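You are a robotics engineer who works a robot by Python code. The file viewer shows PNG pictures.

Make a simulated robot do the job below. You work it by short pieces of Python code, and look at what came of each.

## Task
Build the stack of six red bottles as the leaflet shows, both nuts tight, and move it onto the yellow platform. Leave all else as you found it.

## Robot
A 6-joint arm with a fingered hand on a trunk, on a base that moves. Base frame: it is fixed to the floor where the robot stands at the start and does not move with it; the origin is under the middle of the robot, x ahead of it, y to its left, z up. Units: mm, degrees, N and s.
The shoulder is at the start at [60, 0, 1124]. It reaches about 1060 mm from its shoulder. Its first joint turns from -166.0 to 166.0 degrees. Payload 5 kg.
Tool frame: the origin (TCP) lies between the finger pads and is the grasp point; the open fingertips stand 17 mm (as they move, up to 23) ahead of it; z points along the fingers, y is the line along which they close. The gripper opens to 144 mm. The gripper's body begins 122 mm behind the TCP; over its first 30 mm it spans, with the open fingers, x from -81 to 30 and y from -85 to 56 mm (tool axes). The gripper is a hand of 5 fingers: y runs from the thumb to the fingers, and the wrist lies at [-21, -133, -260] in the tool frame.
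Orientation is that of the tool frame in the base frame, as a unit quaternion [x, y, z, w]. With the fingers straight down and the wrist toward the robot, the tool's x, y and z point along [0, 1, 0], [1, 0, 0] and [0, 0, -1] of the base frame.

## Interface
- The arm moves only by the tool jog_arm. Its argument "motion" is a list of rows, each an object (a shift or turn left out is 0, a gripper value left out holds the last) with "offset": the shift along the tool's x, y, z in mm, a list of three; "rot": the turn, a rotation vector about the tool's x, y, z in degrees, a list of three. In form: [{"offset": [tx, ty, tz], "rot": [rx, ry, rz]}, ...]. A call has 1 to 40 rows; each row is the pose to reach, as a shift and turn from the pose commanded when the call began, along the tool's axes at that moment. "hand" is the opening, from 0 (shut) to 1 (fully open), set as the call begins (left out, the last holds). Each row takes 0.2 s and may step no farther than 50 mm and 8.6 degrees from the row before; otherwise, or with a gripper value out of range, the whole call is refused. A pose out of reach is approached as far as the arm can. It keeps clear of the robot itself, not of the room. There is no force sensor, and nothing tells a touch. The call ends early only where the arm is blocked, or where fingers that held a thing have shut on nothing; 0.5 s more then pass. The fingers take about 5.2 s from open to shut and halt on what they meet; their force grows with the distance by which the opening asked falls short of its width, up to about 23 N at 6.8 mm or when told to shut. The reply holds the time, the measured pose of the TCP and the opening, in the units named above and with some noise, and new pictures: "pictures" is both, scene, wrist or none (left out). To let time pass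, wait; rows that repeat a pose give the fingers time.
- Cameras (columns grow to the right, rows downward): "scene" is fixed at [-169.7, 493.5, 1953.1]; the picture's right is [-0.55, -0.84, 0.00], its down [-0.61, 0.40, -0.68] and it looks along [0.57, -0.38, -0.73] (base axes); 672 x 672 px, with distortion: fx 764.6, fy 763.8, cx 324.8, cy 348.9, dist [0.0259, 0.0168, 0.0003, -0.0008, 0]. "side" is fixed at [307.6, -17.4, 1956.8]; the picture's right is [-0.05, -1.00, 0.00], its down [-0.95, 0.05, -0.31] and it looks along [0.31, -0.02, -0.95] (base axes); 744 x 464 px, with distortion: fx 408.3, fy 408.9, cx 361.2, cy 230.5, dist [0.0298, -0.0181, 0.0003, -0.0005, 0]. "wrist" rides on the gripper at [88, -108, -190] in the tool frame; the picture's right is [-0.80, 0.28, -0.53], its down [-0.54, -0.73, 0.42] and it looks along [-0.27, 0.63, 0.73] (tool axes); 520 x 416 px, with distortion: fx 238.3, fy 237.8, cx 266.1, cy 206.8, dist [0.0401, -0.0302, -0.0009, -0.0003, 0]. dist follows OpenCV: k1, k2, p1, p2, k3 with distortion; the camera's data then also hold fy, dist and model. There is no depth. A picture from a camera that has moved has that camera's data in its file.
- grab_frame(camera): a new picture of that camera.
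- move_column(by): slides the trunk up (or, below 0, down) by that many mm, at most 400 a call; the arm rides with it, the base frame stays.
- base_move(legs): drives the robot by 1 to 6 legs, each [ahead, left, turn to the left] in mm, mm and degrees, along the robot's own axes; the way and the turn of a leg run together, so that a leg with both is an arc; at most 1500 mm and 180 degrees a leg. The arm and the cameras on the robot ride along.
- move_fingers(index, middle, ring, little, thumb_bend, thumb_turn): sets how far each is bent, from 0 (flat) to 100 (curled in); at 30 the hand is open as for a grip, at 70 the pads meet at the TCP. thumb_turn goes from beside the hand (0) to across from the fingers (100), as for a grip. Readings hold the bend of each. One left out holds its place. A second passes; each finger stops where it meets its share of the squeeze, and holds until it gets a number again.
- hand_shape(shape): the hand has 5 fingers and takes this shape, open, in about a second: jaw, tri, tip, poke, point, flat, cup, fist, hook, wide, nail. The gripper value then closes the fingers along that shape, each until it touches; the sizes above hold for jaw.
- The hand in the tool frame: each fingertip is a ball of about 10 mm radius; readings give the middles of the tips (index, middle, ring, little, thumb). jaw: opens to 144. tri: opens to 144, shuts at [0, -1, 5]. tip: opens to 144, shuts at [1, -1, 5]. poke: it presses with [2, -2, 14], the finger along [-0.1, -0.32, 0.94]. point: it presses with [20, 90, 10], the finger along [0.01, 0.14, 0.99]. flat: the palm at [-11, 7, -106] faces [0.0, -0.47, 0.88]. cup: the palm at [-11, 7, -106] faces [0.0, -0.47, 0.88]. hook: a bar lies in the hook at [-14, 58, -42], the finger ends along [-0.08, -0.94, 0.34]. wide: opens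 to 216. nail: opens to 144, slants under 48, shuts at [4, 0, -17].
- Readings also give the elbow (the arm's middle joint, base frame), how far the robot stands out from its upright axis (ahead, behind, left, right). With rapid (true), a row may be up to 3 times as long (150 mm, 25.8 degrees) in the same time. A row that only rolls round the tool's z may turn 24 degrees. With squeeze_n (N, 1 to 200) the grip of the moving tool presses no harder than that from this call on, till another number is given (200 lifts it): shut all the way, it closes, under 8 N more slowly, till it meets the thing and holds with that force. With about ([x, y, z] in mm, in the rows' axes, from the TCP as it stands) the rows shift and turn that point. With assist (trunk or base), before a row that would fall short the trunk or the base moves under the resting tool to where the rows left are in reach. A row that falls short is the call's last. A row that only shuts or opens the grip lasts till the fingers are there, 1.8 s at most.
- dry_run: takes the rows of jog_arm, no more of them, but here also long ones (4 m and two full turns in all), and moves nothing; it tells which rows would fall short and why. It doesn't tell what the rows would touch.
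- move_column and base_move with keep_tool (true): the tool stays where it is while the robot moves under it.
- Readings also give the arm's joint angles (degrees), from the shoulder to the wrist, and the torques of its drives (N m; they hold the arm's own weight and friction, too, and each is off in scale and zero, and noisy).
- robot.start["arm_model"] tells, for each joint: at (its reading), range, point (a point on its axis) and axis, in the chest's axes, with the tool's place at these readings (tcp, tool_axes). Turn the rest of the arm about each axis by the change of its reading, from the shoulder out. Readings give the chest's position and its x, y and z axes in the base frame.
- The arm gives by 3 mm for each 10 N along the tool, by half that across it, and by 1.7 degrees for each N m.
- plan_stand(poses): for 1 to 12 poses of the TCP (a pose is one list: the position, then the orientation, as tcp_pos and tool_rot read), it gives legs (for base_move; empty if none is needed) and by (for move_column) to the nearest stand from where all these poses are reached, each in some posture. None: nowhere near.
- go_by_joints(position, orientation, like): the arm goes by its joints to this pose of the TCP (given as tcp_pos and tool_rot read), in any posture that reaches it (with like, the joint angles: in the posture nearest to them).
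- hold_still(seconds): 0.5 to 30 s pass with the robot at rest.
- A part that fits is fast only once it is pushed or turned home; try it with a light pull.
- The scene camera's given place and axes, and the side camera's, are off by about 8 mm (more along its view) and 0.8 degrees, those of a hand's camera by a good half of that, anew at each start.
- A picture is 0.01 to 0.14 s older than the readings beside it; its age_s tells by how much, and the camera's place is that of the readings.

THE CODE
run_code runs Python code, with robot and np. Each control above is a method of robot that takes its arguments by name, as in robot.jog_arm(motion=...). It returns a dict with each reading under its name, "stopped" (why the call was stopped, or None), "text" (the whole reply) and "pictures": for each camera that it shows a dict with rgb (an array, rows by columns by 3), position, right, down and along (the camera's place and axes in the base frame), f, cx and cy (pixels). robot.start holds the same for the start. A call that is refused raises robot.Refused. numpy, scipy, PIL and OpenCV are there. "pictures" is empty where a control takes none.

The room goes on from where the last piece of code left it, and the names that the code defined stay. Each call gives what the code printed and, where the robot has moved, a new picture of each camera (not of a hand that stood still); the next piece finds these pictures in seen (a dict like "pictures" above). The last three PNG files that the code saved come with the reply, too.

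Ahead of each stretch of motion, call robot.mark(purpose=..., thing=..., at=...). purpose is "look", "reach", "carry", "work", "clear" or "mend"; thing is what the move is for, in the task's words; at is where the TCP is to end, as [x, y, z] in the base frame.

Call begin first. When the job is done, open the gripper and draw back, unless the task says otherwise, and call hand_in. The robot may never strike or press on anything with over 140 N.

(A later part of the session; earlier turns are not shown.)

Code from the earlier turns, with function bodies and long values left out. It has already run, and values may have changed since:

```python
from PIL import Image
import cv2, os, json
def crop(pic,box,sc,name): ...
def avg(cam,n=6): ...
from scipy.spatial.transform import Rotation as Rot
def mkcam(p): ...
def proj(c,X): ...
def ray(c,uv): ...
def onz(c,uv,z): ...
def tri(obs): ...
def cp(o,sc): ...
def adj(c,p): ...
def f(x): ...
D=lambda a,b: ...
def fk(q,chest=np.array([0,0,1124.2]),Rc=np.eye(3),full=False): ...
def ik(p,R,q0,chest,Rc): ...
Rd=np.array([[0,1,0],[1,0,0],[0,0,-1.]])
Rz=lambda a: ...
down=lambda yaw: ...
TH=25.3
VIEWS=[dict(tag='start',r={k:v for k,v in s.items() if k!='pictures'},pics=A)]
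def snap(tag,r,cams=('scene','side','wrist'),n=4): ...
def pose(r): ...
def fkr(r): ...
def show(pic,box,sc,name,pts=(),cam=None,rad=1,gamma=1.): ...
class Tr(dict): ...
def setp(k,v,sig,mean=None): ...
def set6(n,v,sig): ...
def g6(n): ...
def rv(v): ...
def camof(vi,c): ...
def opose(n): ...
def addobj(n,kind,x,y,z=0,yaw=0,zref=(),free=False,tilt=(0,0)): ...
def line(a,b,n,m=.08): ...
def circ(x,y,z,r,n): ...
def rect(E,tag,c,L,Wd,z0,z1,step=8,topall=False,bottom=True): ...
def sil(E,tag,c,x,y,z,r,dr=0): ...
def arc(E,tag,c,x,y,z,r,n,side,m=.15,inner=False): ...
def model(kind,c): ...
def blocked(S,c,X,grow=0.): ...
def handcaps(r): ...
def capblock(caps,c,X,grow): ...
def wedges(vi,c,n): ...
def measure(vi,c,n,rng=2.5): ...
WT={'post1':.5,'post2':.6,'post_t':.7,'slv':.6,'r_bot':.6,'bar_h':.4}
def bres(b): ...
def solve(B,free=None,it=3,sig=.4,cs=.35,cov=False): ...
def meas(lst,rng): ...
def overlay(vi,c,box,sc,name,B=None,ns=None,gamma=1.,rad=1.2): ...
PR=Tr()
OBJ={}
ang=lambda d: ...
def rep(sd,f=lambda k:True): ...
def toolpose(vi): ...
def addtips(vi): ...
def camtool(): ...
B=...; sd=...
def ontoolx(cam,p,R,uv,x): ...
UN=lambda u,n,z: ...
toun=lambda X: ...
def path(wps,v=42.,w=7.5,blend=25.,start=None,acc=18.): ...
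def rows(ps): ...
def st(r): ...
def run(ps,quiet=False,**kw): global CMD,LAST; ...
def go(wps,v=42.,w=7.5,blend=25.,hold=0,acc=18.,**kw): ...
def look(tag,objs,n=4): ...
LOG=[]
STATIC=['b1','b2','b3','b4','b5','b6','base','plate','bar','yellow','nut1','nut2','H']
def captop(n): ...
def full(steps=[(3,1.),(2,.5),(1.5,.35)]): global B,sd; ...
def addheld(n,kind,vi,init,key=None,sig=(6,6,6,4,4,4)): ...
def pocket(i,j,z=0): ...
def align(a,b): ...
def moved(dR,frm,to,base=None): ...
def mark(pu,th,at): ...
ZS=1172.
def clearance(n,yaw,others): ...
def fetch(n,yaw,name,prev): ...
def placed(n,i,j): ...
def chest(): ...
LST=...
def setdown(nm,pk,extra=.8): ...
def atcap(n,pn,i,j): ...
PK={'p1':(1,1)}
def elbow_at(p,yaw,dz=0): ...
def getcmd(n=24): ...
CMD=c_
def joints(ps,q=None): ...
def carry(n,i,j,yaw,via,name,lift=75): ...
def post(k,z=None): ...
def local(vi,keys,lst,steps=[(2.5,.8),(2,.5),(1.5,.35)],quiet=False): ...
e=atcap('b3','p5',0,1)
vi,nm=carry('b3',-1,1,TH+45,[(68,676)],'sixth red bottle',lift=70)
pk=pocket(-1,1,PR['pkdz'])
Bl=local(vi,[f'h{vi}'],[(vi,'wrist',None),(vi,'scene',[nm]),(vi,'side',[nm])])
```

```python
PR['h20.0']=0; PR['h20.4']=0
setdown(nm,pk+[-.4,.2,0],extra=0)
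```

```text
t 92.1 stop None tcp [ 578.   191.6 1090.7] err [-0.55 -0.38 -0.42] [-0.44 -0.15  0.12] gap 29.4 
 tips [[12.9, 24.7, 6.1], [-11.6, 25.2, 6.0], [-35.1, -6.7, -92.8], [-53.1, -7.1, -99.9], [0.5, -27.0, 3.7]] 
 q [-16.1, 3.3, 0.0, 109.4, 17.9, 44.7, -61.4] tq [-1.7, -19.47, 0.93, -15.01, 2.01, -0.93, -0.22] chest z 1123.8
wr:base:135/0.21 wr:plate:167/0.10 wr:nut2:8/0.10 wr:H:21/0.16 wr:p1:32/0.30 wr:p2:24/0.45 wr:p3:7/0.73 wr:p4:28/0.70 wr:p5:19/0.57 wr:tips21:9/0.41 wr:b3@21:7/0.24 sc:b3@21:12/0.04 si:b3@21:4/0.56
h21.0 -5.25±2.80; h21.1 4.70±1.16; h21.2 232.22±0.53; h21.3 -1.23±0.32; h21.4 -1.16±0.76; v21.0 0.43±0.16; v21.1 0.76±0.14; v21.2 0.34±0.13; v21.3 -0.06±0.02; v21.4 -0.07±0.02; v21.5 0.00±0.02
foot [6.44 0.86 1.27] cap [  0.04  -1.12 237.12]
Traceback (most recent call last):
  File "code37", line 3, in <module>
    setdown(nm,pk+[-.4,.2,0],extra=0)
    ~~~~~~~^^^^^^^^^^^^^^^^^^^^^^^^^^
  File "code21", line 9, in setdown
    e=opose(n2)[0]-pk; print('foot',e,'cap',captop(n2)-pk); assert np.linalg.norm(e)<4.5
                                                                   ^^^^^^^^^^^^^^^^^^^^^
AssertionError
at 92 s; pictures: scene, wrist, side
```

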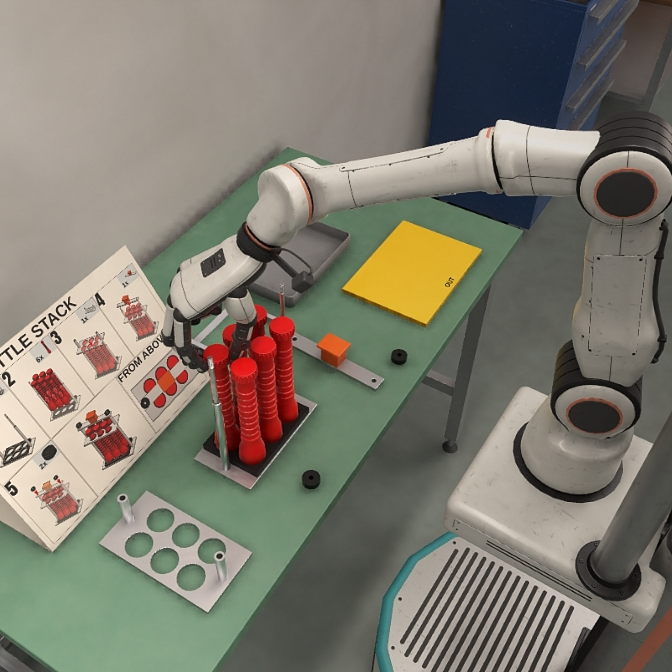

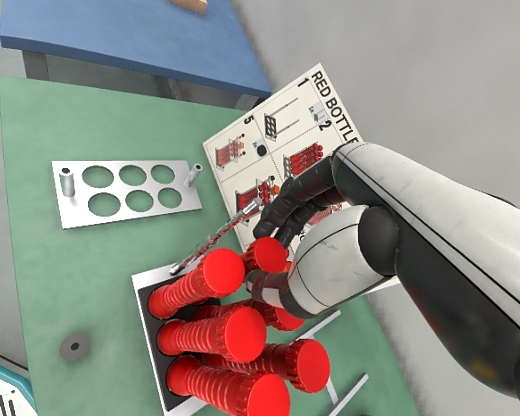

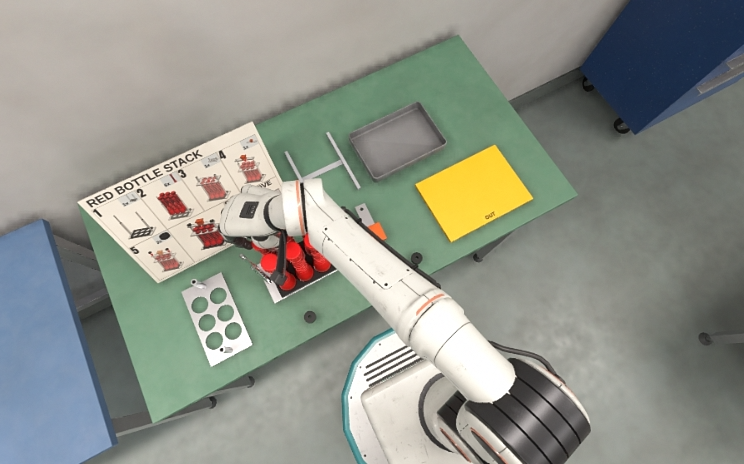

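```python
def sleeve(n,k,z=None): t,R=opose(n); return t+R@[k*PR['span']/2,0,PR['slH'] if z is None else z]
Rx=lambda a:Rot.from_euler('x',a,degrees=True).as_matrix()
Rg=down(PR['plate.5'])@Rx(-10); print(Rg[:,1])
sg=sleeve('plate',-1); print(sg,toun(sg))
wps=[(np.r_[CMD[0][:2],ZS],CMD[1],28,14),(UN(-75,515,ZS-5),down(TH+22),42,45),(sg+[0,0,35],Rg,40)]
ps=path(wps); print(joints(ps)); print(robot.dry_run(motion=rows(ps))['text'])
mark('clear','sixth red bottle',np.r_[CMD[0][:2],ZS])
r=run([CMD],hand=46/144,quiet=True); print(r['finger_gap'])
mark('reach','hole plate',sg+[0,0,-8])
r=run(ps)
placed('p6',-1,1); PK['p6']=(-1,1)
vi=look('over sleeve',STATIC,n=6)
```

```text
[0.89 0.42 0.17]
[363.38 317.86 923.57] [-132.08  464.37  923.57]
[[-15.85   3.02 108.72  17.89  45.74 -61.52   0.  ]
 [-15.84   2.06 106.47  15.15  49.05 -60.1    0.  ]
 [-15.84   1.23 103.66  12.29  52.91 -58.82   0.  ]
 [-17.2    0.04 101.82   8.93  54.96 -54.62   0.  ]
 [-23.14  -2.29 104.4    2.6   50.41 -39.25   0.  ]
 [-29.97  -3.73 106.06  -6.93  47.55 -21.14   0.  ]
 [-37.    -3.99 106.47 -18.25  47.43  -2.68   0.  ]
 [-43.95  -2.96 106.72 -30.    48.93  15.76   0.  ]
 [-49.1   -1.99 110.35 -40.48  46.67  33.43   0.  ]
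 [-52.65  -0.26 114.22 -50.36  44.54  49.68   0.  ]
 [-56.16   2.53 117.08 -60.6   44.41  65.68   0.  ]
 [-59.59   6.34 118.87 -70.    46.05  80.35   0.  ]
 [-62.81  10.95 119.56 -77.53  48.9   92.7    0.  ]
 [-64.83  14.38 119.44 -81.44  51.19  99.69   0.  ]
 [-65.48  15.59 119.29 -82.56  52.01 101.82   0.  ]]
every row is in reach
fingertips at the last pose, as now bent (base frame): [[380.0, 340.0, 955.0], [392.0, 317.0, 957.0], [358.0, 277.0, 1048.0], [364.0, 259.0, 1055.0], [340.0, 307.0, 949.0]]
44.2
t 97.2 stop None tcp [363.4 318.6 957.2] err [ 0.02  0.74 -1.37] [-0.18 -0.18 -0.03] gap 44.2 
 tips [[13.7, 33.4, 5.8], [-12.1, 32.1, 5.9], [-35.1, -9.6, -79.4], [-51.8, -11.2, -88.0], [-0.2, -33.6, 5.1]] 
 q [-65.5, 15.9, 0.0, 119.2, -82.7, 52.2, 101.7] tq [-2.28, -22.98, 0.78, -12.31, -1.05, 0.52, -0.16] chest z 1124.0
at 97 s; pictures: scene, wrist, side
```

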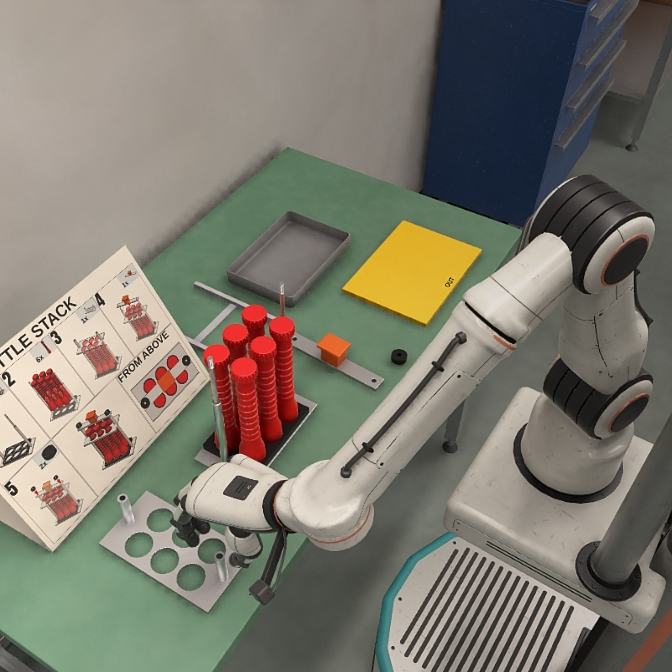

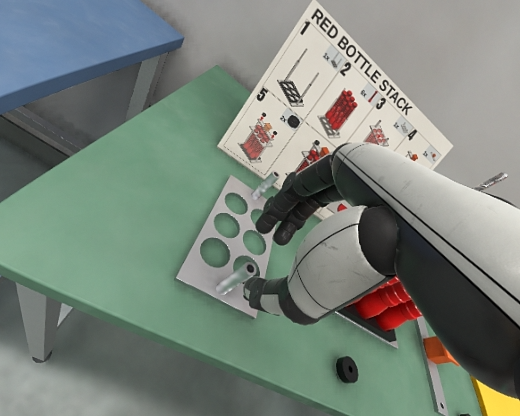

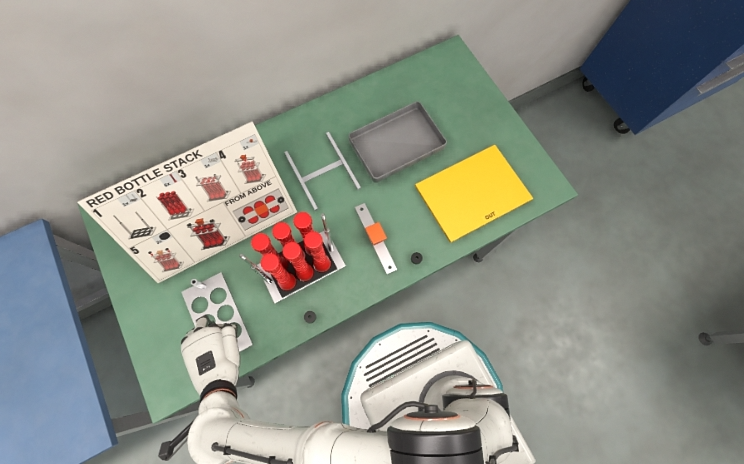

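```python
setp('slr',8,.15)
lib=open('lib.py').read().replace("class Tr(dict):","class Tr_(dict):")
lib=lib.replace("m=abs(ss)<=rng;","m=abs(ss)<=(rng if tg not in('slv','slv_t') else min(rng,1.2));")
open('lib.py','w').write(lib); exec(lib)
LST+=[(k,'wrist',[n for n in VIEWS[k]['objs'] if '@' not in n]) for k in (9,10,11,14,17,18,20,22)]+[(22,'scene',['p1','p2','p3','p4','p5','p6']),(22,'side',['p1','p2','p3','p4','p5','p6'])]
TCT,RCT,T_,Q_=camtool(); print(TCT,T_.std(0),Q_.std(0))
full([(2,.5),(1.5,.35)]); rep(sd,lambda k:k[0] not in 'vhH')
print({m:(opose(m)[0]-pocket(*PK[m]))[:2] for m in PK})
def tile(items,name,half=14,sc=10,cols=4,gamma=1.):
    T=[]
    for vi,c,X,pts in items:
        cam=camof(vi,c); u,v=np.round(proj(cam,X)[0]).astype(int); im=show(VIEWS[vi]['pics'][c],(u-half,v-half,u+half,v+half),sc,None,pts,cam,1.,gamma); cv2.putText(im,f'{vi}{c[:2]}',(3,14),0,.5,(0,0,255),1); T.append(im)
    while len(T)%cols: T.append(T[0]*0)
    Image.fromarray(np.vstack([np.hstack(T[i:i+cols]) for i in range(0,len(T),cols)])).save(name)
def ring(X,r,R=np.eye(3),n=16): return circ(0,0,0,r,n)[0]@R.T+X
tile([(v,c,post(k),[ring(post(k),4),ring(post(k,PR['pH']-18),4)]) for v,c,k in [(4,'wrist',-1),(5,'wrist',-1),(11,'wrist',-1),(17,'wrist',-1),(17,'wrist',1),(18,'wrist',1),(22,'wrist',1),(7,'wrist',-1),(0,'scene',-1),(0,'scene',1),(0,'side',-1),(0,'side',1)]],'a.png')
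tile([(v,c,sleeve('plate',k),[ring(sleeve('plate',k),8),ring(sleeve('plate',k),PR['slh'])]) for v,c,k in [(22,'wrist',-1),(22,'wrist',1),(20,'wrist',-1),(4,'wrist',1),(0,'scene',-1),(0,'scene',1),(0,'side',-1),(0,'side',1)]],'b.png')
overlay(22,'wrist',(165,150,325,330),6,'c.png',B,['plate','tips22']);
```

```text
[  87.64 -108.39 -188.87] [0.93 0.81 0.94] [0.07 0.05 0.06]
10229 0.13056369852788077
b1.0 884.09±0.39; b1.1 -102.90±0.28; b2.0 928.76±0.40; b2.1 -158.53±0.29; b3.0 935.76±0.42; b3.1 -246.41±0.32; b4.0 953.25±0.41; b4.1 -70.49±0.28; b5.0 988.12±0.43; b5.1 -130.82±0.30; b6.0 993.59±0.45; b6.1 -204.68±0.32; bH 235.87±0.32; baL 216.28±0.37; baT 2.97±0.30; baW 31.63±0.30; bah 4.57±0.24; bar.0 646.43±0.32; bar.1 -75.43±0.23; bar.5 21.42±0.07; base.0 577.72±0.31; base.1 134.08±0.24; base.5 -64.58±0.05; bias_H 0.00±0.11; bias_bar 0.10±0.06; bias_base -0.10±0.05; bias_bottlescene -0.45±0.04; bias_bottleside -0.32±0.03; bias_bottlewrist -0.35±0.05; bias_nut -0.13±0.08; bias_plate 0.05±0.05; bias_tips -0.01±0.09; bias_yellow 0.06±0.07; bkH 16.68±0.27; bkL 166.11±0.23; bkW 114.11±0.19; br0 21.37±0.25; br1 21.98±0.11; br2 21.78±0.17; br3 22.47±0.13; br4 19.14±0.28; br5 17.75±0.16; br6 14.79±0.71; br7 16.52±0.26; brb 22.37±0.18; brc 20.84±0.07; brn 15.85±0.07; brt 19.75±0.08; bsL 215.40±0.30; bsT 2.75±0.24; bsW 113.00±5.00; cam_scene.0 0.44±0.84; cam_scene.1 0.57±0.83; cam_scene.2 -7.93±2.25; cam_scene.3 -0.14±0.05; cam_scene.4 0.41±0.05; cam_scene.5 -0.31±0.03; cam_side.0 -1.20±0.65; cam_side.1 -3.46±0.81; cam_side.2 -0.27±1.84; cam_side.3 -0.17±0.06; cam_side.4 0.11±0.05; cam_side.5 -0.00±0.04; cam_wrist.0 -3.39±0.41; cam_wrist.1 -2.74±0.33; cam_wrist.2 -10.76±0.66; cam_wrist.3 -0.56±0.03; cam_wrist.4 0.23±0.03; cam_wrist.5 0.08±0.03; cx_scene 0.01±0.55; cx_side -0.20±0.37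; cx_wrist -0.48±0.13; cy_scene 0.15±0.54; cy_side -0.52±0.40; cy_wrist -0.49±0.13; f_scene -0.02±0.15; f_side -0.03±0.15; f_wrist 0.03±0.07; nH 12.15±0.32; nr 15.81±0.13; nut1.0 580.38±0.36; nut1.1 -185.01±0.29; nut2.0 436.19±0.33; nut2.1 110.88±0.29; orH 45.76±0.24; orL 50.63±0.25; orW 41.17±0.24; osL 37.18±0.38; osW 27.42±0.50; p1.0 624.09±0.31; p1.1 98.60±0.23; p2.0 576.50±0.32; p2.1 75.34±0.24; p3.0 554.64±0.34; p3.1 122.35±0.27; p4.0 531.10±0.32; p4.1 169.67±0.28; p5.0 601.91±0.39; p5.1 145.88±0.27; p6.0 578.37±0.39; p6.1 191.17±0.32; pH 285.22±0.42; phr 22.15±0.09; pitch 51.93±0.05; pkdz 1.04±0.33; pkr 24.13±0.09; plL 216.10±0.26; plT 3.19±0.25; plW 113.96±0.25; plate.0 447.91±0.39; plate.1 357.51±0.37; plate.5 25.05±0.05; pr1 6.61±0.10; pr2 3.12±0.07; prt 2.95±0.23; slH 69.38±0.24; slh 4.34±0.09; slr 7.74±0.08; span 187.65±0.16; tipdz 0.28±0.66; tipr 9.41±0.16; trayT 0.26±0.31; yH 6.60±0.28; yL 279.12±0.42; yW 199.23±0.35; yellow.0 771.45±0.43; yellow.1 -370.21±0.35; yellow.5 -65.03±0.06; zt 854.84±0.81
{'p1': array([0.63, 0.28]), 'p2': array([-0.06, -0.7 ]), 'p3': array([ 0.37, -0.58]), 'p4': array([-0.88, -0.16]), 'p5': array([0.74, 0.66]), 'p6': array([-0.5 , -0.95])}
at 97 s; pictures: a.png, b.png, c.png
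```

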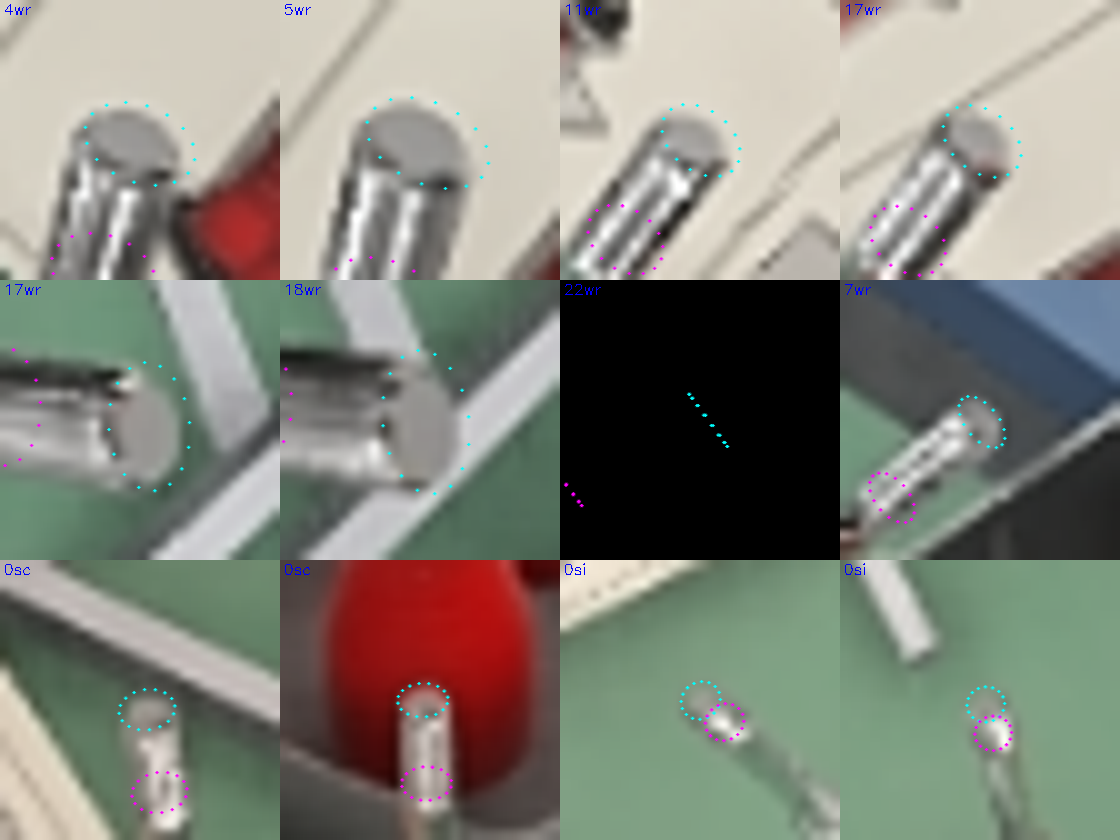

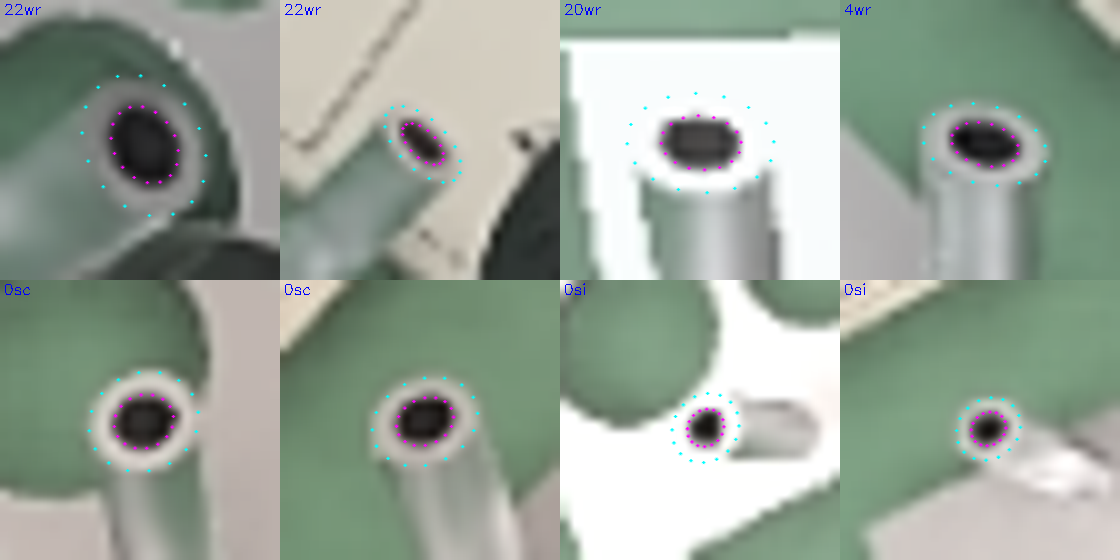

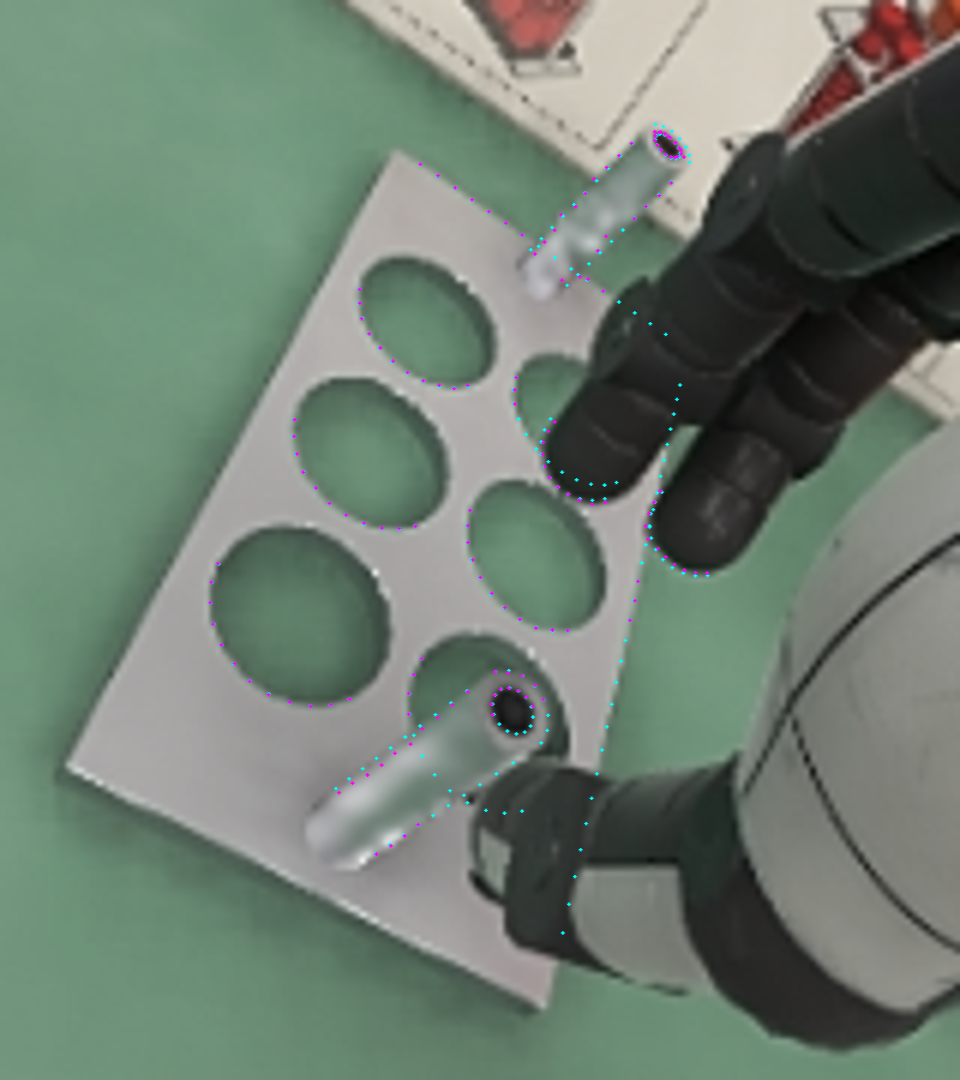

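```python
PTS=[]
for v,k,X,Y in [(4,-1,130,140),(5,-1,138,140),(11,-1,133,141),(17,-1,137,140),(17,1,143,150),(18,1,143,144),(7,-1,142,142)]:
    u0=np.round(proj(camof(v,'wrist'),post(k))[0]); uv=u0-14+np.array([X,Y])/10-.5
    PTS.append(dict(fn=lambda v=v,k=k,uv=uv:proj(camof(v,'wrist'),post(k))[0]-uv,w=np.array([2.5,2.5]),cs=4))
setp('prt',3.7,.1); WT.update(post1=.15,post2=.15,r_neck=.5,r_body=.4,r_cap=.5,r_top=.6,r_bot=.3,slv=.3)
def full(steps=[(2,.5),(1.5,.35)]):
    global B,sd
    for rng,cs in steps:
        B=meas(LST,rng); sd=solve(B+PTS,it=2,cs=cs); rr=np.concatenate([bres(b) for b in B])
    print(len(rr),np.median(abs(rr)))
full([(1.5,.35)]); print([bres(b) for b in PTS]); rep(sd,lambda k:k[:3] in('bas','pla','zt','spa','pH','slH','v22'))
sg=sleeve('plate',-1); e=toolpose(22)[0]-CMD[0]; print(e,sg)
g=sg-[0,0,13]-Rg@[0,3,5]-e
r=go([(g,Rg)],v=14,hand=24/144)
r=run([CMD],hand=0,squeeze_n=20)
STATIC.remove('plate')
def inhand(vi,t,R):
    p,Rt=toolpose(vi); Rl=Rt.T@R; a=align(np.array([0,0,-1.]),Rl[:,2]); y=Rd.T@a.T@Rl
    return np.r_[Rt.T@(t-p),np.degrees(Rot.from_matrix(a).as_rotvec())[:2],ang(y[:,0])]
vi=look('grip sleeve',STATIC); nm=addheld('plate','plate',vi,inhand(vi,*opose('plate')))
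Bl=local(vi,[f'h{vi}'],[(vi,'wrist',None),(vi,'scene',[nm]),(vi,'side',[nm])],[(5,1.5),(3,.8),(1.5,.35)])
print([sleeve(nm,k,0)-sleeve('plate',k,0) for k in(-1,1)])
overlay(vi,'wrist',(165,130,325,330),5,'a.png',Bl,[nm],gamma=.6);overlay(vi,'scene',(90,470,290,620),5,'b.png',Bl,[nm],gamma=.7);
```

```text
10249 0.1329870462977431
[array([0.05, 0.11]), array([0.  , 0.05]), array([ 0.06, -0.04]), array([-0.03,  0.1 ]), array([ 0.12, -0.01]), array([-0.07,  0.06]), array([-0.15, -0.04])]
base.0 577.53±0.32; base.1 134.21±0.25; base.5 -64.58±0.05; pH 284.77±0.33; plate.0 447.70±0.39; plate.1 357.79±0.38; plate.5 25.04±0.05; slH 69.29±0.25; span 187.96±0.18; v22.0 -0.55±0.46; v22.1 -0.17±0.40; v22.2 0.34±0.39; v22.3 0.01±0.05; v22.4 -0.03±0.05; v22.5 0.05±0.04; zt 854.93±0.82
[ 0.07  0.49 -1.55] [362.55 318.01 924.22]
t 98.3 stop None tcp [358.  317.1 916. ] err [-1.02  1.2  -1.18] [-0.33  0.03  0.12] gap 23.0 
 tips [[12.0, 22.3, 6.1], [-12.8, 21.8, 5.0], [-35.1, -9.6, -79.4], [-51.8, -11.2, -88.0], [-0.7, -23.5, 5.1]] 
 q [-66.0, 20.1, 0.0, 120.4, -87.2, 50.4, 109.9] tq [-2.97, -23.98, 0.81, -11.3, -0.94, 0.98, -0.09] chest z 1124.0
t 99.6 stop None tcp [359.3 315.8 917.2] err [ 0.28 -0.1   0.02] [-0.29 -0.12  0.12] gap 0.0 
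 tips [[12.3, 5.7, 5.5], [-12.6, 5.5, 3.8], [-35.0, -9.9, -80.9], [-52.5, -11.6, -89.9], [0.0, -6.6, 3.5]] 
 q [-66.0, 20.1, 0.0, 120.5, -87.2, 50.4, 109.8] tq [-2.29, -23.72, 0.62, -11.36, -0.88, 0.97, -0.07] chest z 1124.0
wr:base:14/0.35 wr:nut2:29/0.11 wr:p6:3/0.31 wr:tips23:7/0.13 wr:plate@23:29/0.67 sc:plate@23:30/0.63 si:plate@23:35/0.48
h23.0 2.30±0.48; h23.1 90.12±0.47; h23.2 85.10±0.83; h23.3 7.48±0.34; h23.4 0.75±0.79; h23.5 1.36±0.36; v23.0 0.45±0.41; v23.1 0.50±0.47; v23.2 -0.57±0.49; v23.3 -0.05±0.06; v23.4 0.04±0.06; v23.5 -0.05±0.05
[array([ 4.39,  2.28, -9.76]), array([ 2.26,  6.28, -1.47])]
at 100 s; pictures: scene, wrist, side, a.png, b.png
```

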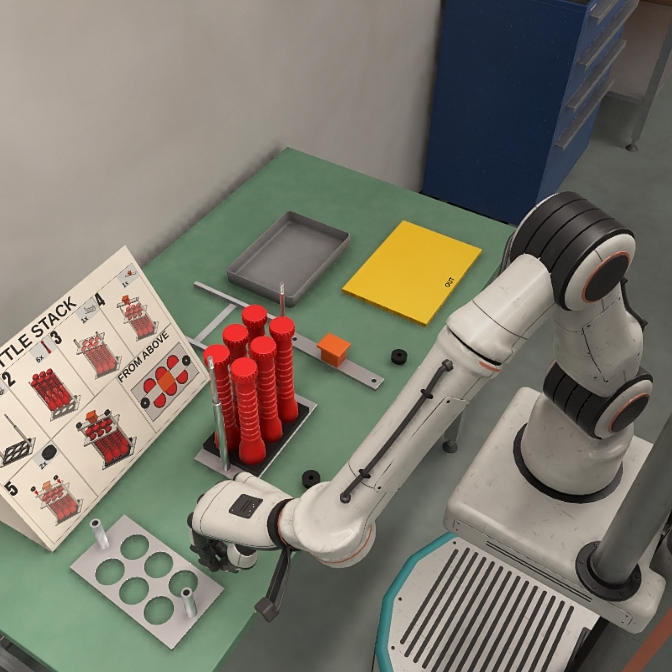

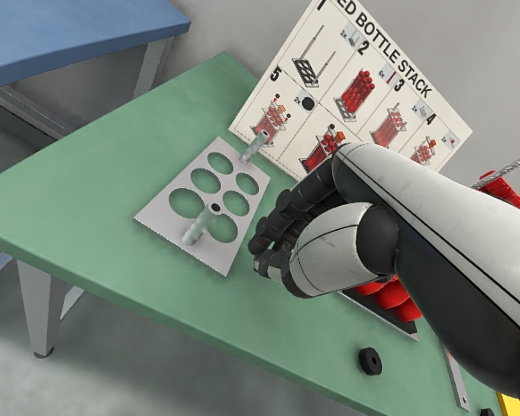

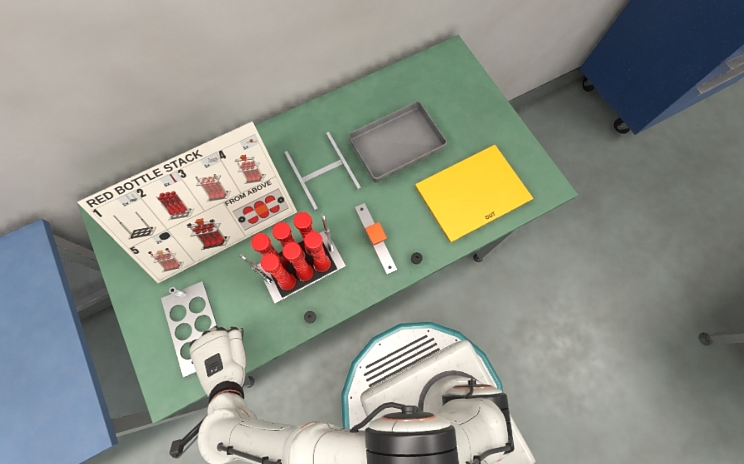

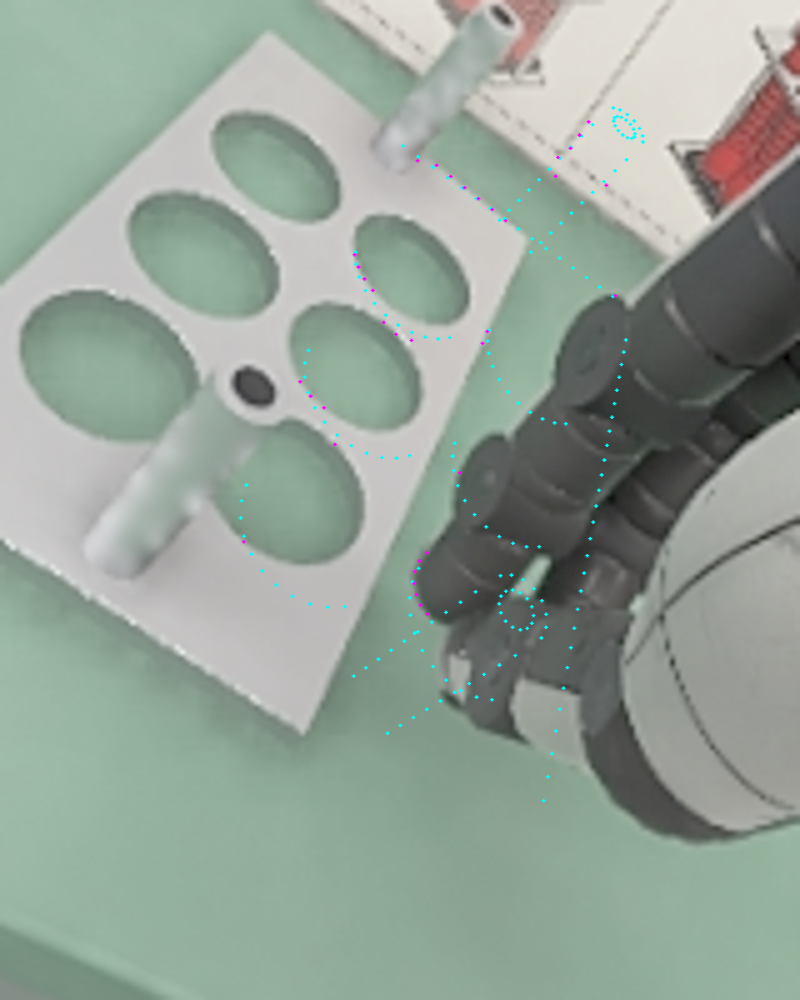

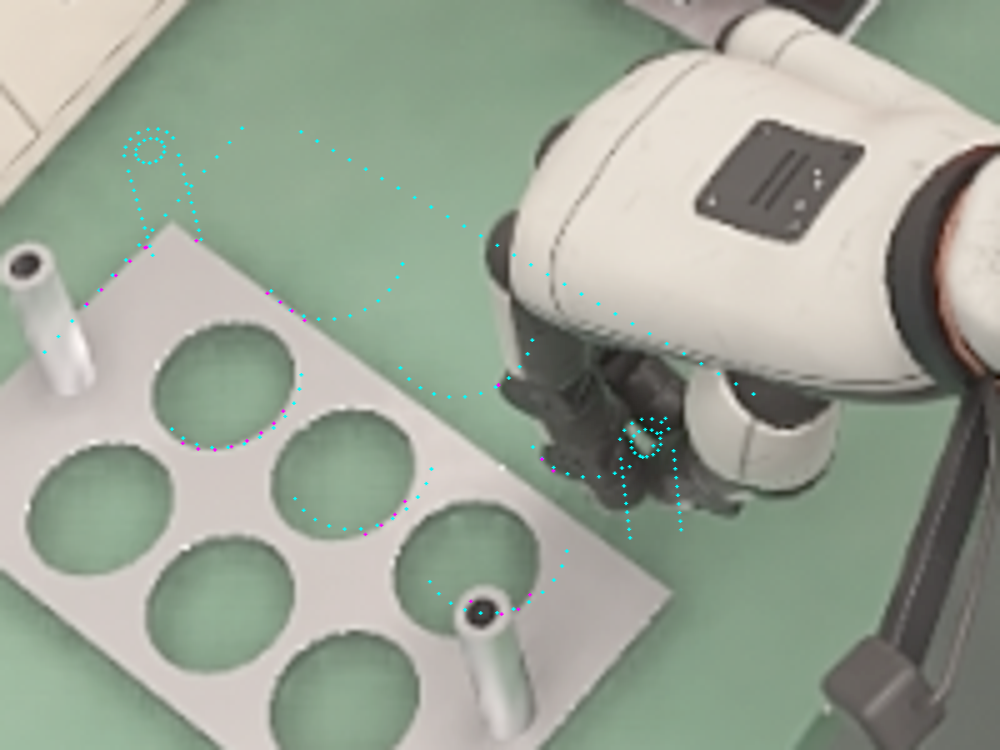

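```python
VIEWS[23]['objs']=[n for n in VIEWS[23]['objs'] if '@' not in n]+['plate2']
zz=PR['zt']+PR['slH']; q=cp((90,470),5); a,b=onz(camof(23,'scene'),[q(483,612),q(26,264)],zz); m=(a+b)/2
addobj('plate2','plate',m[0],m[1],0,ang(b-a),('zt',)); STATIC.append('plate2')
Bl=local(23,['plate2'],[(23,'wrist',None),(23,'scene',['plate2']),(23,'side',['plate2'])])
print(toun(opose('plate2')[0]-opose('plate')[0]),PR['plate2.5']-PR['plate.5'],[toun(sleeve('plate2',k)) for k in(-1,1)])
d=abs(VIEWS[23]['pics']['scene']['rgb'].astype(int)-VIEWS[22]['pics']['scene']['rgb']).sum(2); Image.fromarray(np.clip(d*3,0,255).astype(np.uint8)).save('a.png')
print(LOG[-1][1]['text']); print(LOG[-2][1]['time_s'])
```

```text
wr:base:12/0.19 wr:nut2:29/0.12 wr:p6:3/0.07 wr:tips23:7/0.13 wr:plate2:209/0.09 sc:plate2:188/0.07 si:plate2:126/0.09
plate2.0 426.37±0.07; plate2.1 416.46±0.06; plate2.5 20.53±0.04; v23.0 0.80±0.29; v23.1 1.13±0.24; v23.2 0.13±0.18; v23.3 -0.05±0.04; v23.4 0.03±0.05; v23.5 -0.08±0.02
[-62.16   5.79   0.  ] -4.51672532624486 [array([-202.12,  469.79,  924.22]), array([-186.48,  657.1 ,  924.22])]
time_s: 99.6
tcp_pos: [359.3, 315.8, 917.2]
tool_rot: [0.534, 0.841, 0.072, 0.049]
finger_gap: 0.0
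shape: tri
bend: [70.0, 71.0, 96.0, 97.0, 70.0, 100.0]
fingertips: [[12.3, 5.7, 5.5], [-12.6, 5.5, 3.8], [-35.0, -9.9, -80.9], [-52.5, -11.6, -89.9], [0.0, -6.6, 3.5]]
joint angles: [-66.0, 20.1, 0.0, 120.5, -87.2, 50.4, 109.8]
joint torques: [-2.29, -23.72, 0.62, -11.36, -0.88, 0.97, -0.07]
elbow: [205.0, -71.9, 1442.7]
joints allow a turn about the tool's z of: [160.0, -50.0]
trunk travel left (down, up): [-533.0, 57.0]
robot x, y, heading: [146.8, -254.3, 23.2]
stands out: [477.0, 319.0, 538.0, 319.0]
chest position: [146.5, -249.9, 1124.0]
chest axes: [[0.9189, 0.3944, -0.0003], [-0.3944, 0.9189, -0.0017], [-0.0004, 0.0016, 1.0]]
98.3
at 100 s; pictures: a.png
```

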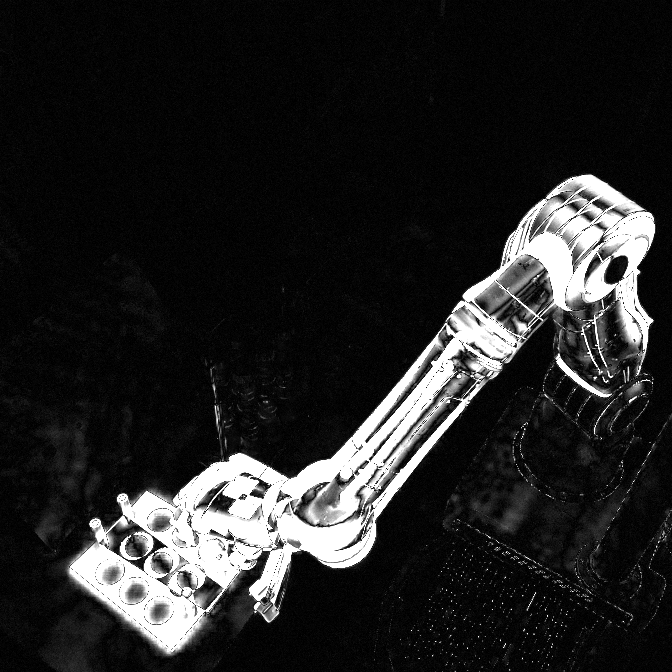

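```python
Rg=down(PR['plate2.5'])@Rx(-9); sg=sleeve('plate2',-1); e=np.array([0,.2,-.7])
g=sg-[0,0,13.5]-Rg@[0,3,5]-e
mark('mend','hole plate',g)
r=go([(CMD[0]+[0,0,34]+(g-CMD[0])*.3,CMD[1],16,10),(g+[0,0,38],Rg,16,10),(g,Rg,12)],v=16,hand=26/144)
vi=look('at sleeve',STATIC)
Bl=local(vi,['plate2'],[(vi,'wrist',None),(vi,'scene',['plate2']),(vi,'side',['plate2'])])
p,R=toolpose(vi); print(p-CMD[0],R.T@(sleeve('plate2',-1)-[0,0,13.5]-p))
overlay(vi,'wrist',(200,200,320,320),7,'a.png',None,['plate2',f'tips{vi}'],gamma=.6);
```

```text
t 102.1 stop None tcp [334.4 381.2 915.3] err [-0.44 -0.79 -0.59] [-0.14  0.07 -0.18] gap 24.5 
 tips [[11.9, 23.0, 6.3], [-13.0, 22.3, 4.9], [-35.6, -9.4, -79.2], [-52.1, -12.1, -87.0], [-0.5, -25.2, 5.2]] 
 q [-69.1, 29.6, 0.0, 105.0, -79.2, 58.0, 102.0] tq [-2.83, -27.85, 0.66, -11.54, -1.32, 0.44, -0.07] chest z 1124.0
wr:nut2:29/0.10 wr:plate2:116/0.11 wr:tips24:11/0.08 sc:plate2:134/0.08 si:plate2:109/0.10
plate2.0 426.37±0.08; plate2.1 416.46±0.08; plate2.5 20.51±0.06; v24.0 -1.12±0.31; v24.1 -0.65±0.28; v24.2 -0.12±0.28; v24.3 0.03±0.04; v24.4 -0.06±0.05; v24.5 -0.01±0.03
[-0.5  -0.56 -1.37] [0.58 3.84 4.45]
at 102 s; pictures: scene, wrist, side, a.png
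```

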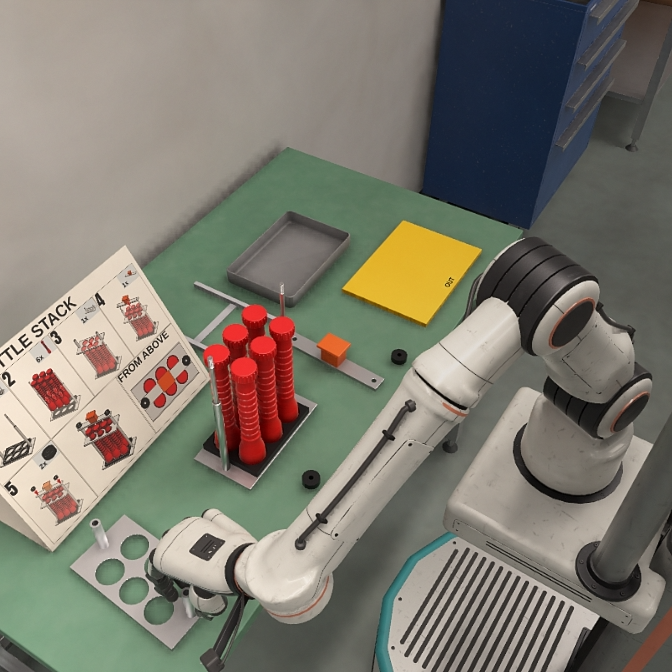

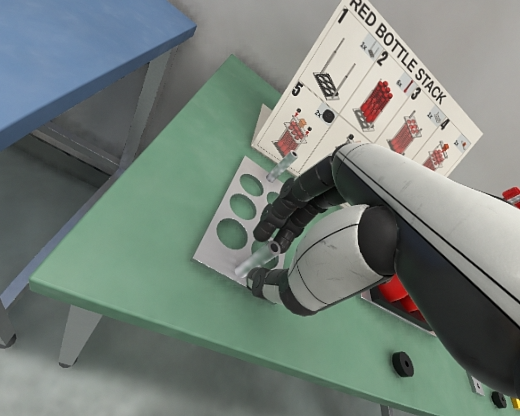

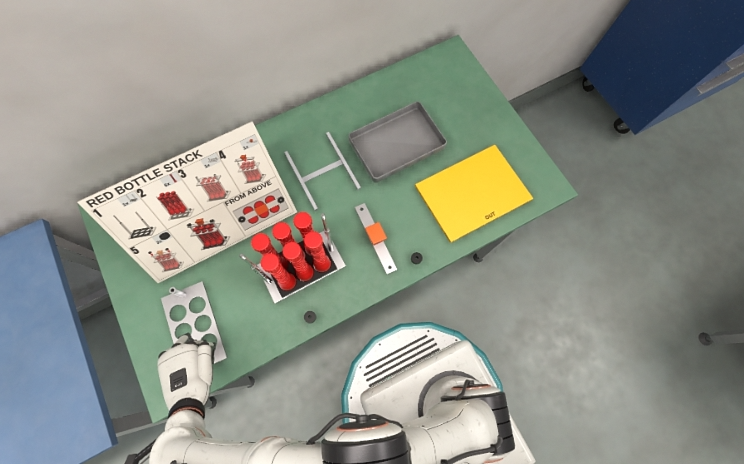

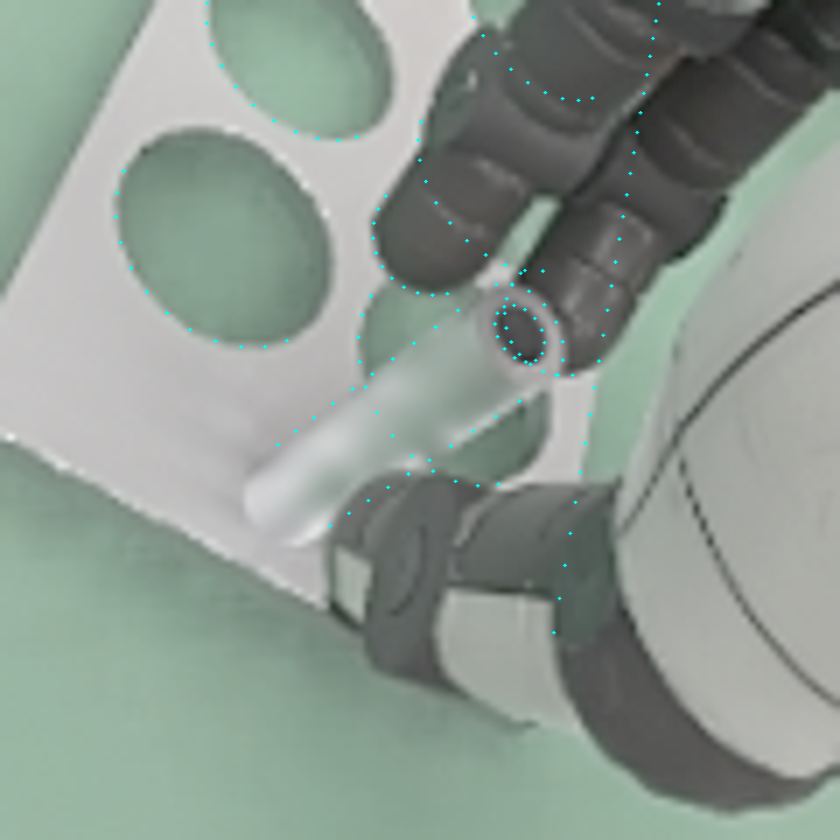

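```python
r=run([CMD],hand=0,squeeze_n=7)
vi=look('closed on sleeve',STATIC); old=[sleeve('plate2',k,0) for k in(-1,1)]
nm=addheld('plate2','plate',vi,inhand(vi,*opose('plate2')))
Bl=local(vi,[f'h{vi}'],[(vi,'wrist',None),(vi,'scene',[nm]),(vi,'side',[nm])],[(5,1.5),(3,.8),(1.5,.35)])
print([sleeve(nm,k,0)-sleeve('plate2',k,0) for k in(-1,1)])
overlay(vi,'wrist',(180,140,320,320),5.5,'a.png',None,[nm,f'tips{vi}'],gamma=.6);
```

```text
t 103.6 stop None tcp [334.3 381.4 915.2] err [-0.54 -0.59 -0.69] [-0.08  0.16 -0.17] gap 5.1 
 tips [[12.6, 14.1, 6.7], [-11.9, 14.3, 5.4], [-34.7, -9.8, -86.2], [-50.9, -9.6, -94.5], [-0.3, -13.4, 3.8]] 
 q [-69.1, 29.6, 0.0, 105.0, -79.1, 57.9, 102.0] tq [-2.58, -28.57, 0.85, -11.73, -1.21, 0.65, -0.09] chest z 1124.0
wr:nut2:29/0.11 wr:tips25:9/0.13 wr:plate2@25:99/0.09 sc:plate2@25:123/0.08 si:plate2@25:112/0.09
h25.0 0.61±0.17; h25.1 88.03±0.23; h25.2 73.95±0.31; h25.3 8.93±0.09; h25.4 -0.03±0.13; h25.5 0.11±0.07; v25.0 -1.00±0.35; v25.1 -0.58±0.34; v25.2 -0.14±0.31; v25.3 0.04±0.05; v25.4 -0.07±0.05; v25.5 -0.00±0.03
[array([-0.08, -0.07,  0.13]), array([-0.09, -0.04,  0.08])]
at 104 s; pictures: scene, wrist, side, a.png
```

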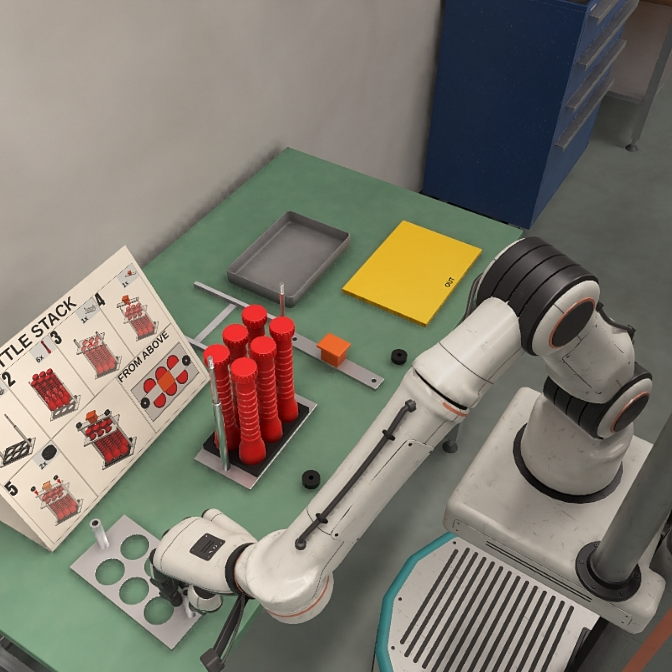

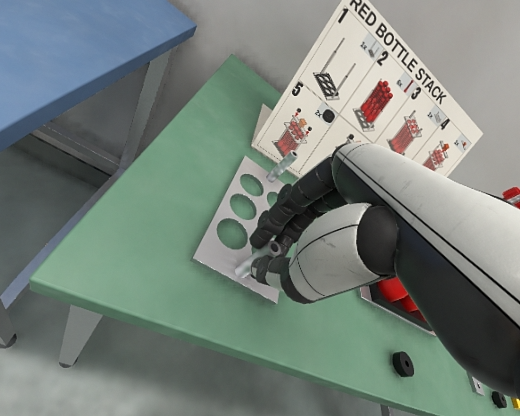

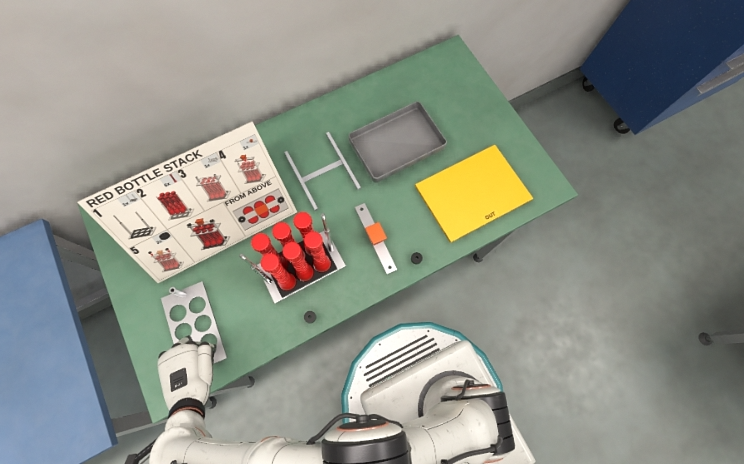

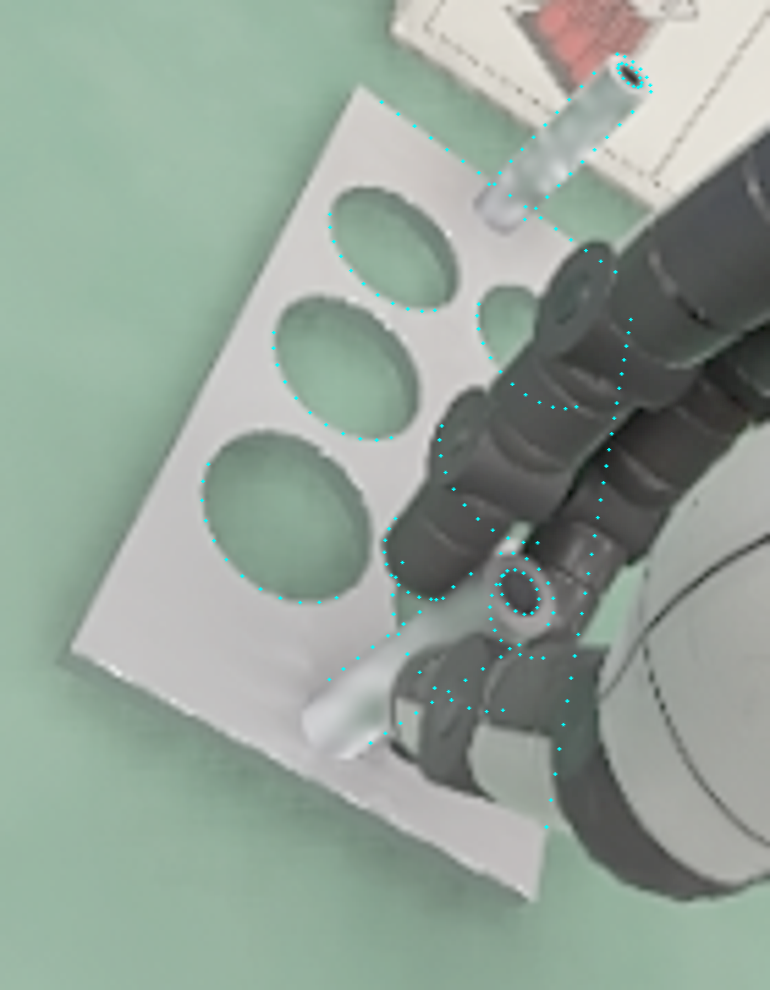

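```python
STATIC.remove('plate2')
r=run([CMD],hand=0,squeeze_n=17)
assert r['fingertips'][0][1]-r['fingertips'][4][1]>20
mark('carry','hole plate',post(1)+[0,0,-30])
r=go([(CMD[0]+[0,0,25],CMD[1])],v=8)
def seeheld(n,kind,tag,init=None,steps=[(6,2.),(4,1.2),(2.5,.7),(1.5,.35)],nn=4,sig=(6,6,8,5,5,5)):
    global vi,nm,Bl
    init=g6(OBJ[nm]['held']) if init is None else init
    vi=look(tag,STATIC,n=nn); nm=addheld(n,kind,vi,init,sig=sig)
    Bl=local(vi,[f'h{vi}'],[(vi,'wrist',None),(vi,'scene',[nm]),(vi,'side',[nm])],steps)
    p,R=toolpose(vi); print('tool err',p-CMD[0],np.degrees(Rot.from_matrix(R@CMD[1].T).as_rotvec()))
seeheld('plate','plate','lifted')
print([sleeve(nm,k,0)-sleeve('plate2',k,0) for k in(-1,1)])
overlay(vi,'wrist',(180,140,320,320),5,'a.png',None,[nm,f'tips{vi}'],gamma=.6);overlay(vi,'scene',(50,490,250,660),5,'b.png',Bl,[nm],gamma=.7);
```

```text
t 104.3 stop None tcp [334.2 381.2 914.9] err [-0.64 -0.79 -0.99] [-0.08  0.16 -0.17] gap 3.7 
 tips [[11.9, 12.8, 5.5], [-13.1, 13.4, 5.1], [-35.2, -6.9, -92.4], [-52.3, -7.6, -99.6], [-0.1, -10.5, 4.5]] 
 q [-69.1, 29.6, 0.0, 105.1, -79.1, 57.9, 102.0] tq [-2.29, -28.69, 0.99, -12.57, -1.43, 0.64, -0.09] chest z 1124.0
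t 105.6 stop None tcp [334.4 381.4 939. ] err [-0.44 -0.59 -1.89] [-0.1   0.33 -0.26] gap 3.7 
 tips [[13.0, 13.0, 6.0], [-13.1, 13.4, 5.1], [-35.7, -5.9, -91.8], [-52.3, -7.6, -99.6], [-0.6, -10.7, 3.6]] 
 q [-68.9, 27.1, 0.0, 104.5, -77.2, 59.4, 98.0] tq [-3.26, -28.23, 1.1, -13.22, -1.52, 0.44, 0.01] chest z 1123.9
wr:base:4/0.33 wr:nut2:29/0.11 wr:tips26:8/0.43 wr:plate@26:58/0.41 sc:plate@26:29/0.61 si:plate@26:84/0.63
h26.0 -2.45±0.32; h26.1 82.60±0.39; h26.2 68.56±0.56; h26.3 6.36±0.18; h26.4 -6.13±0.36; h26.5 -1.75±0.17; v26.0 0.34±0.43; v26.1 1.13±0.40; v26.2 1.83±0.43; v26.3 0.02±0.06; v26.4 -0.03±0.06; v26.5 -0.08±0.05
tool err [ 0.73 -1.13 -2.46] [-0.18  0.31 -0.13]
[array([-4.82, -2.49, 24.06]), array([-2.6 , -9.32, 32.23])]
at 106 s; pictures: scene, wrist, side, a.png, b.png
```

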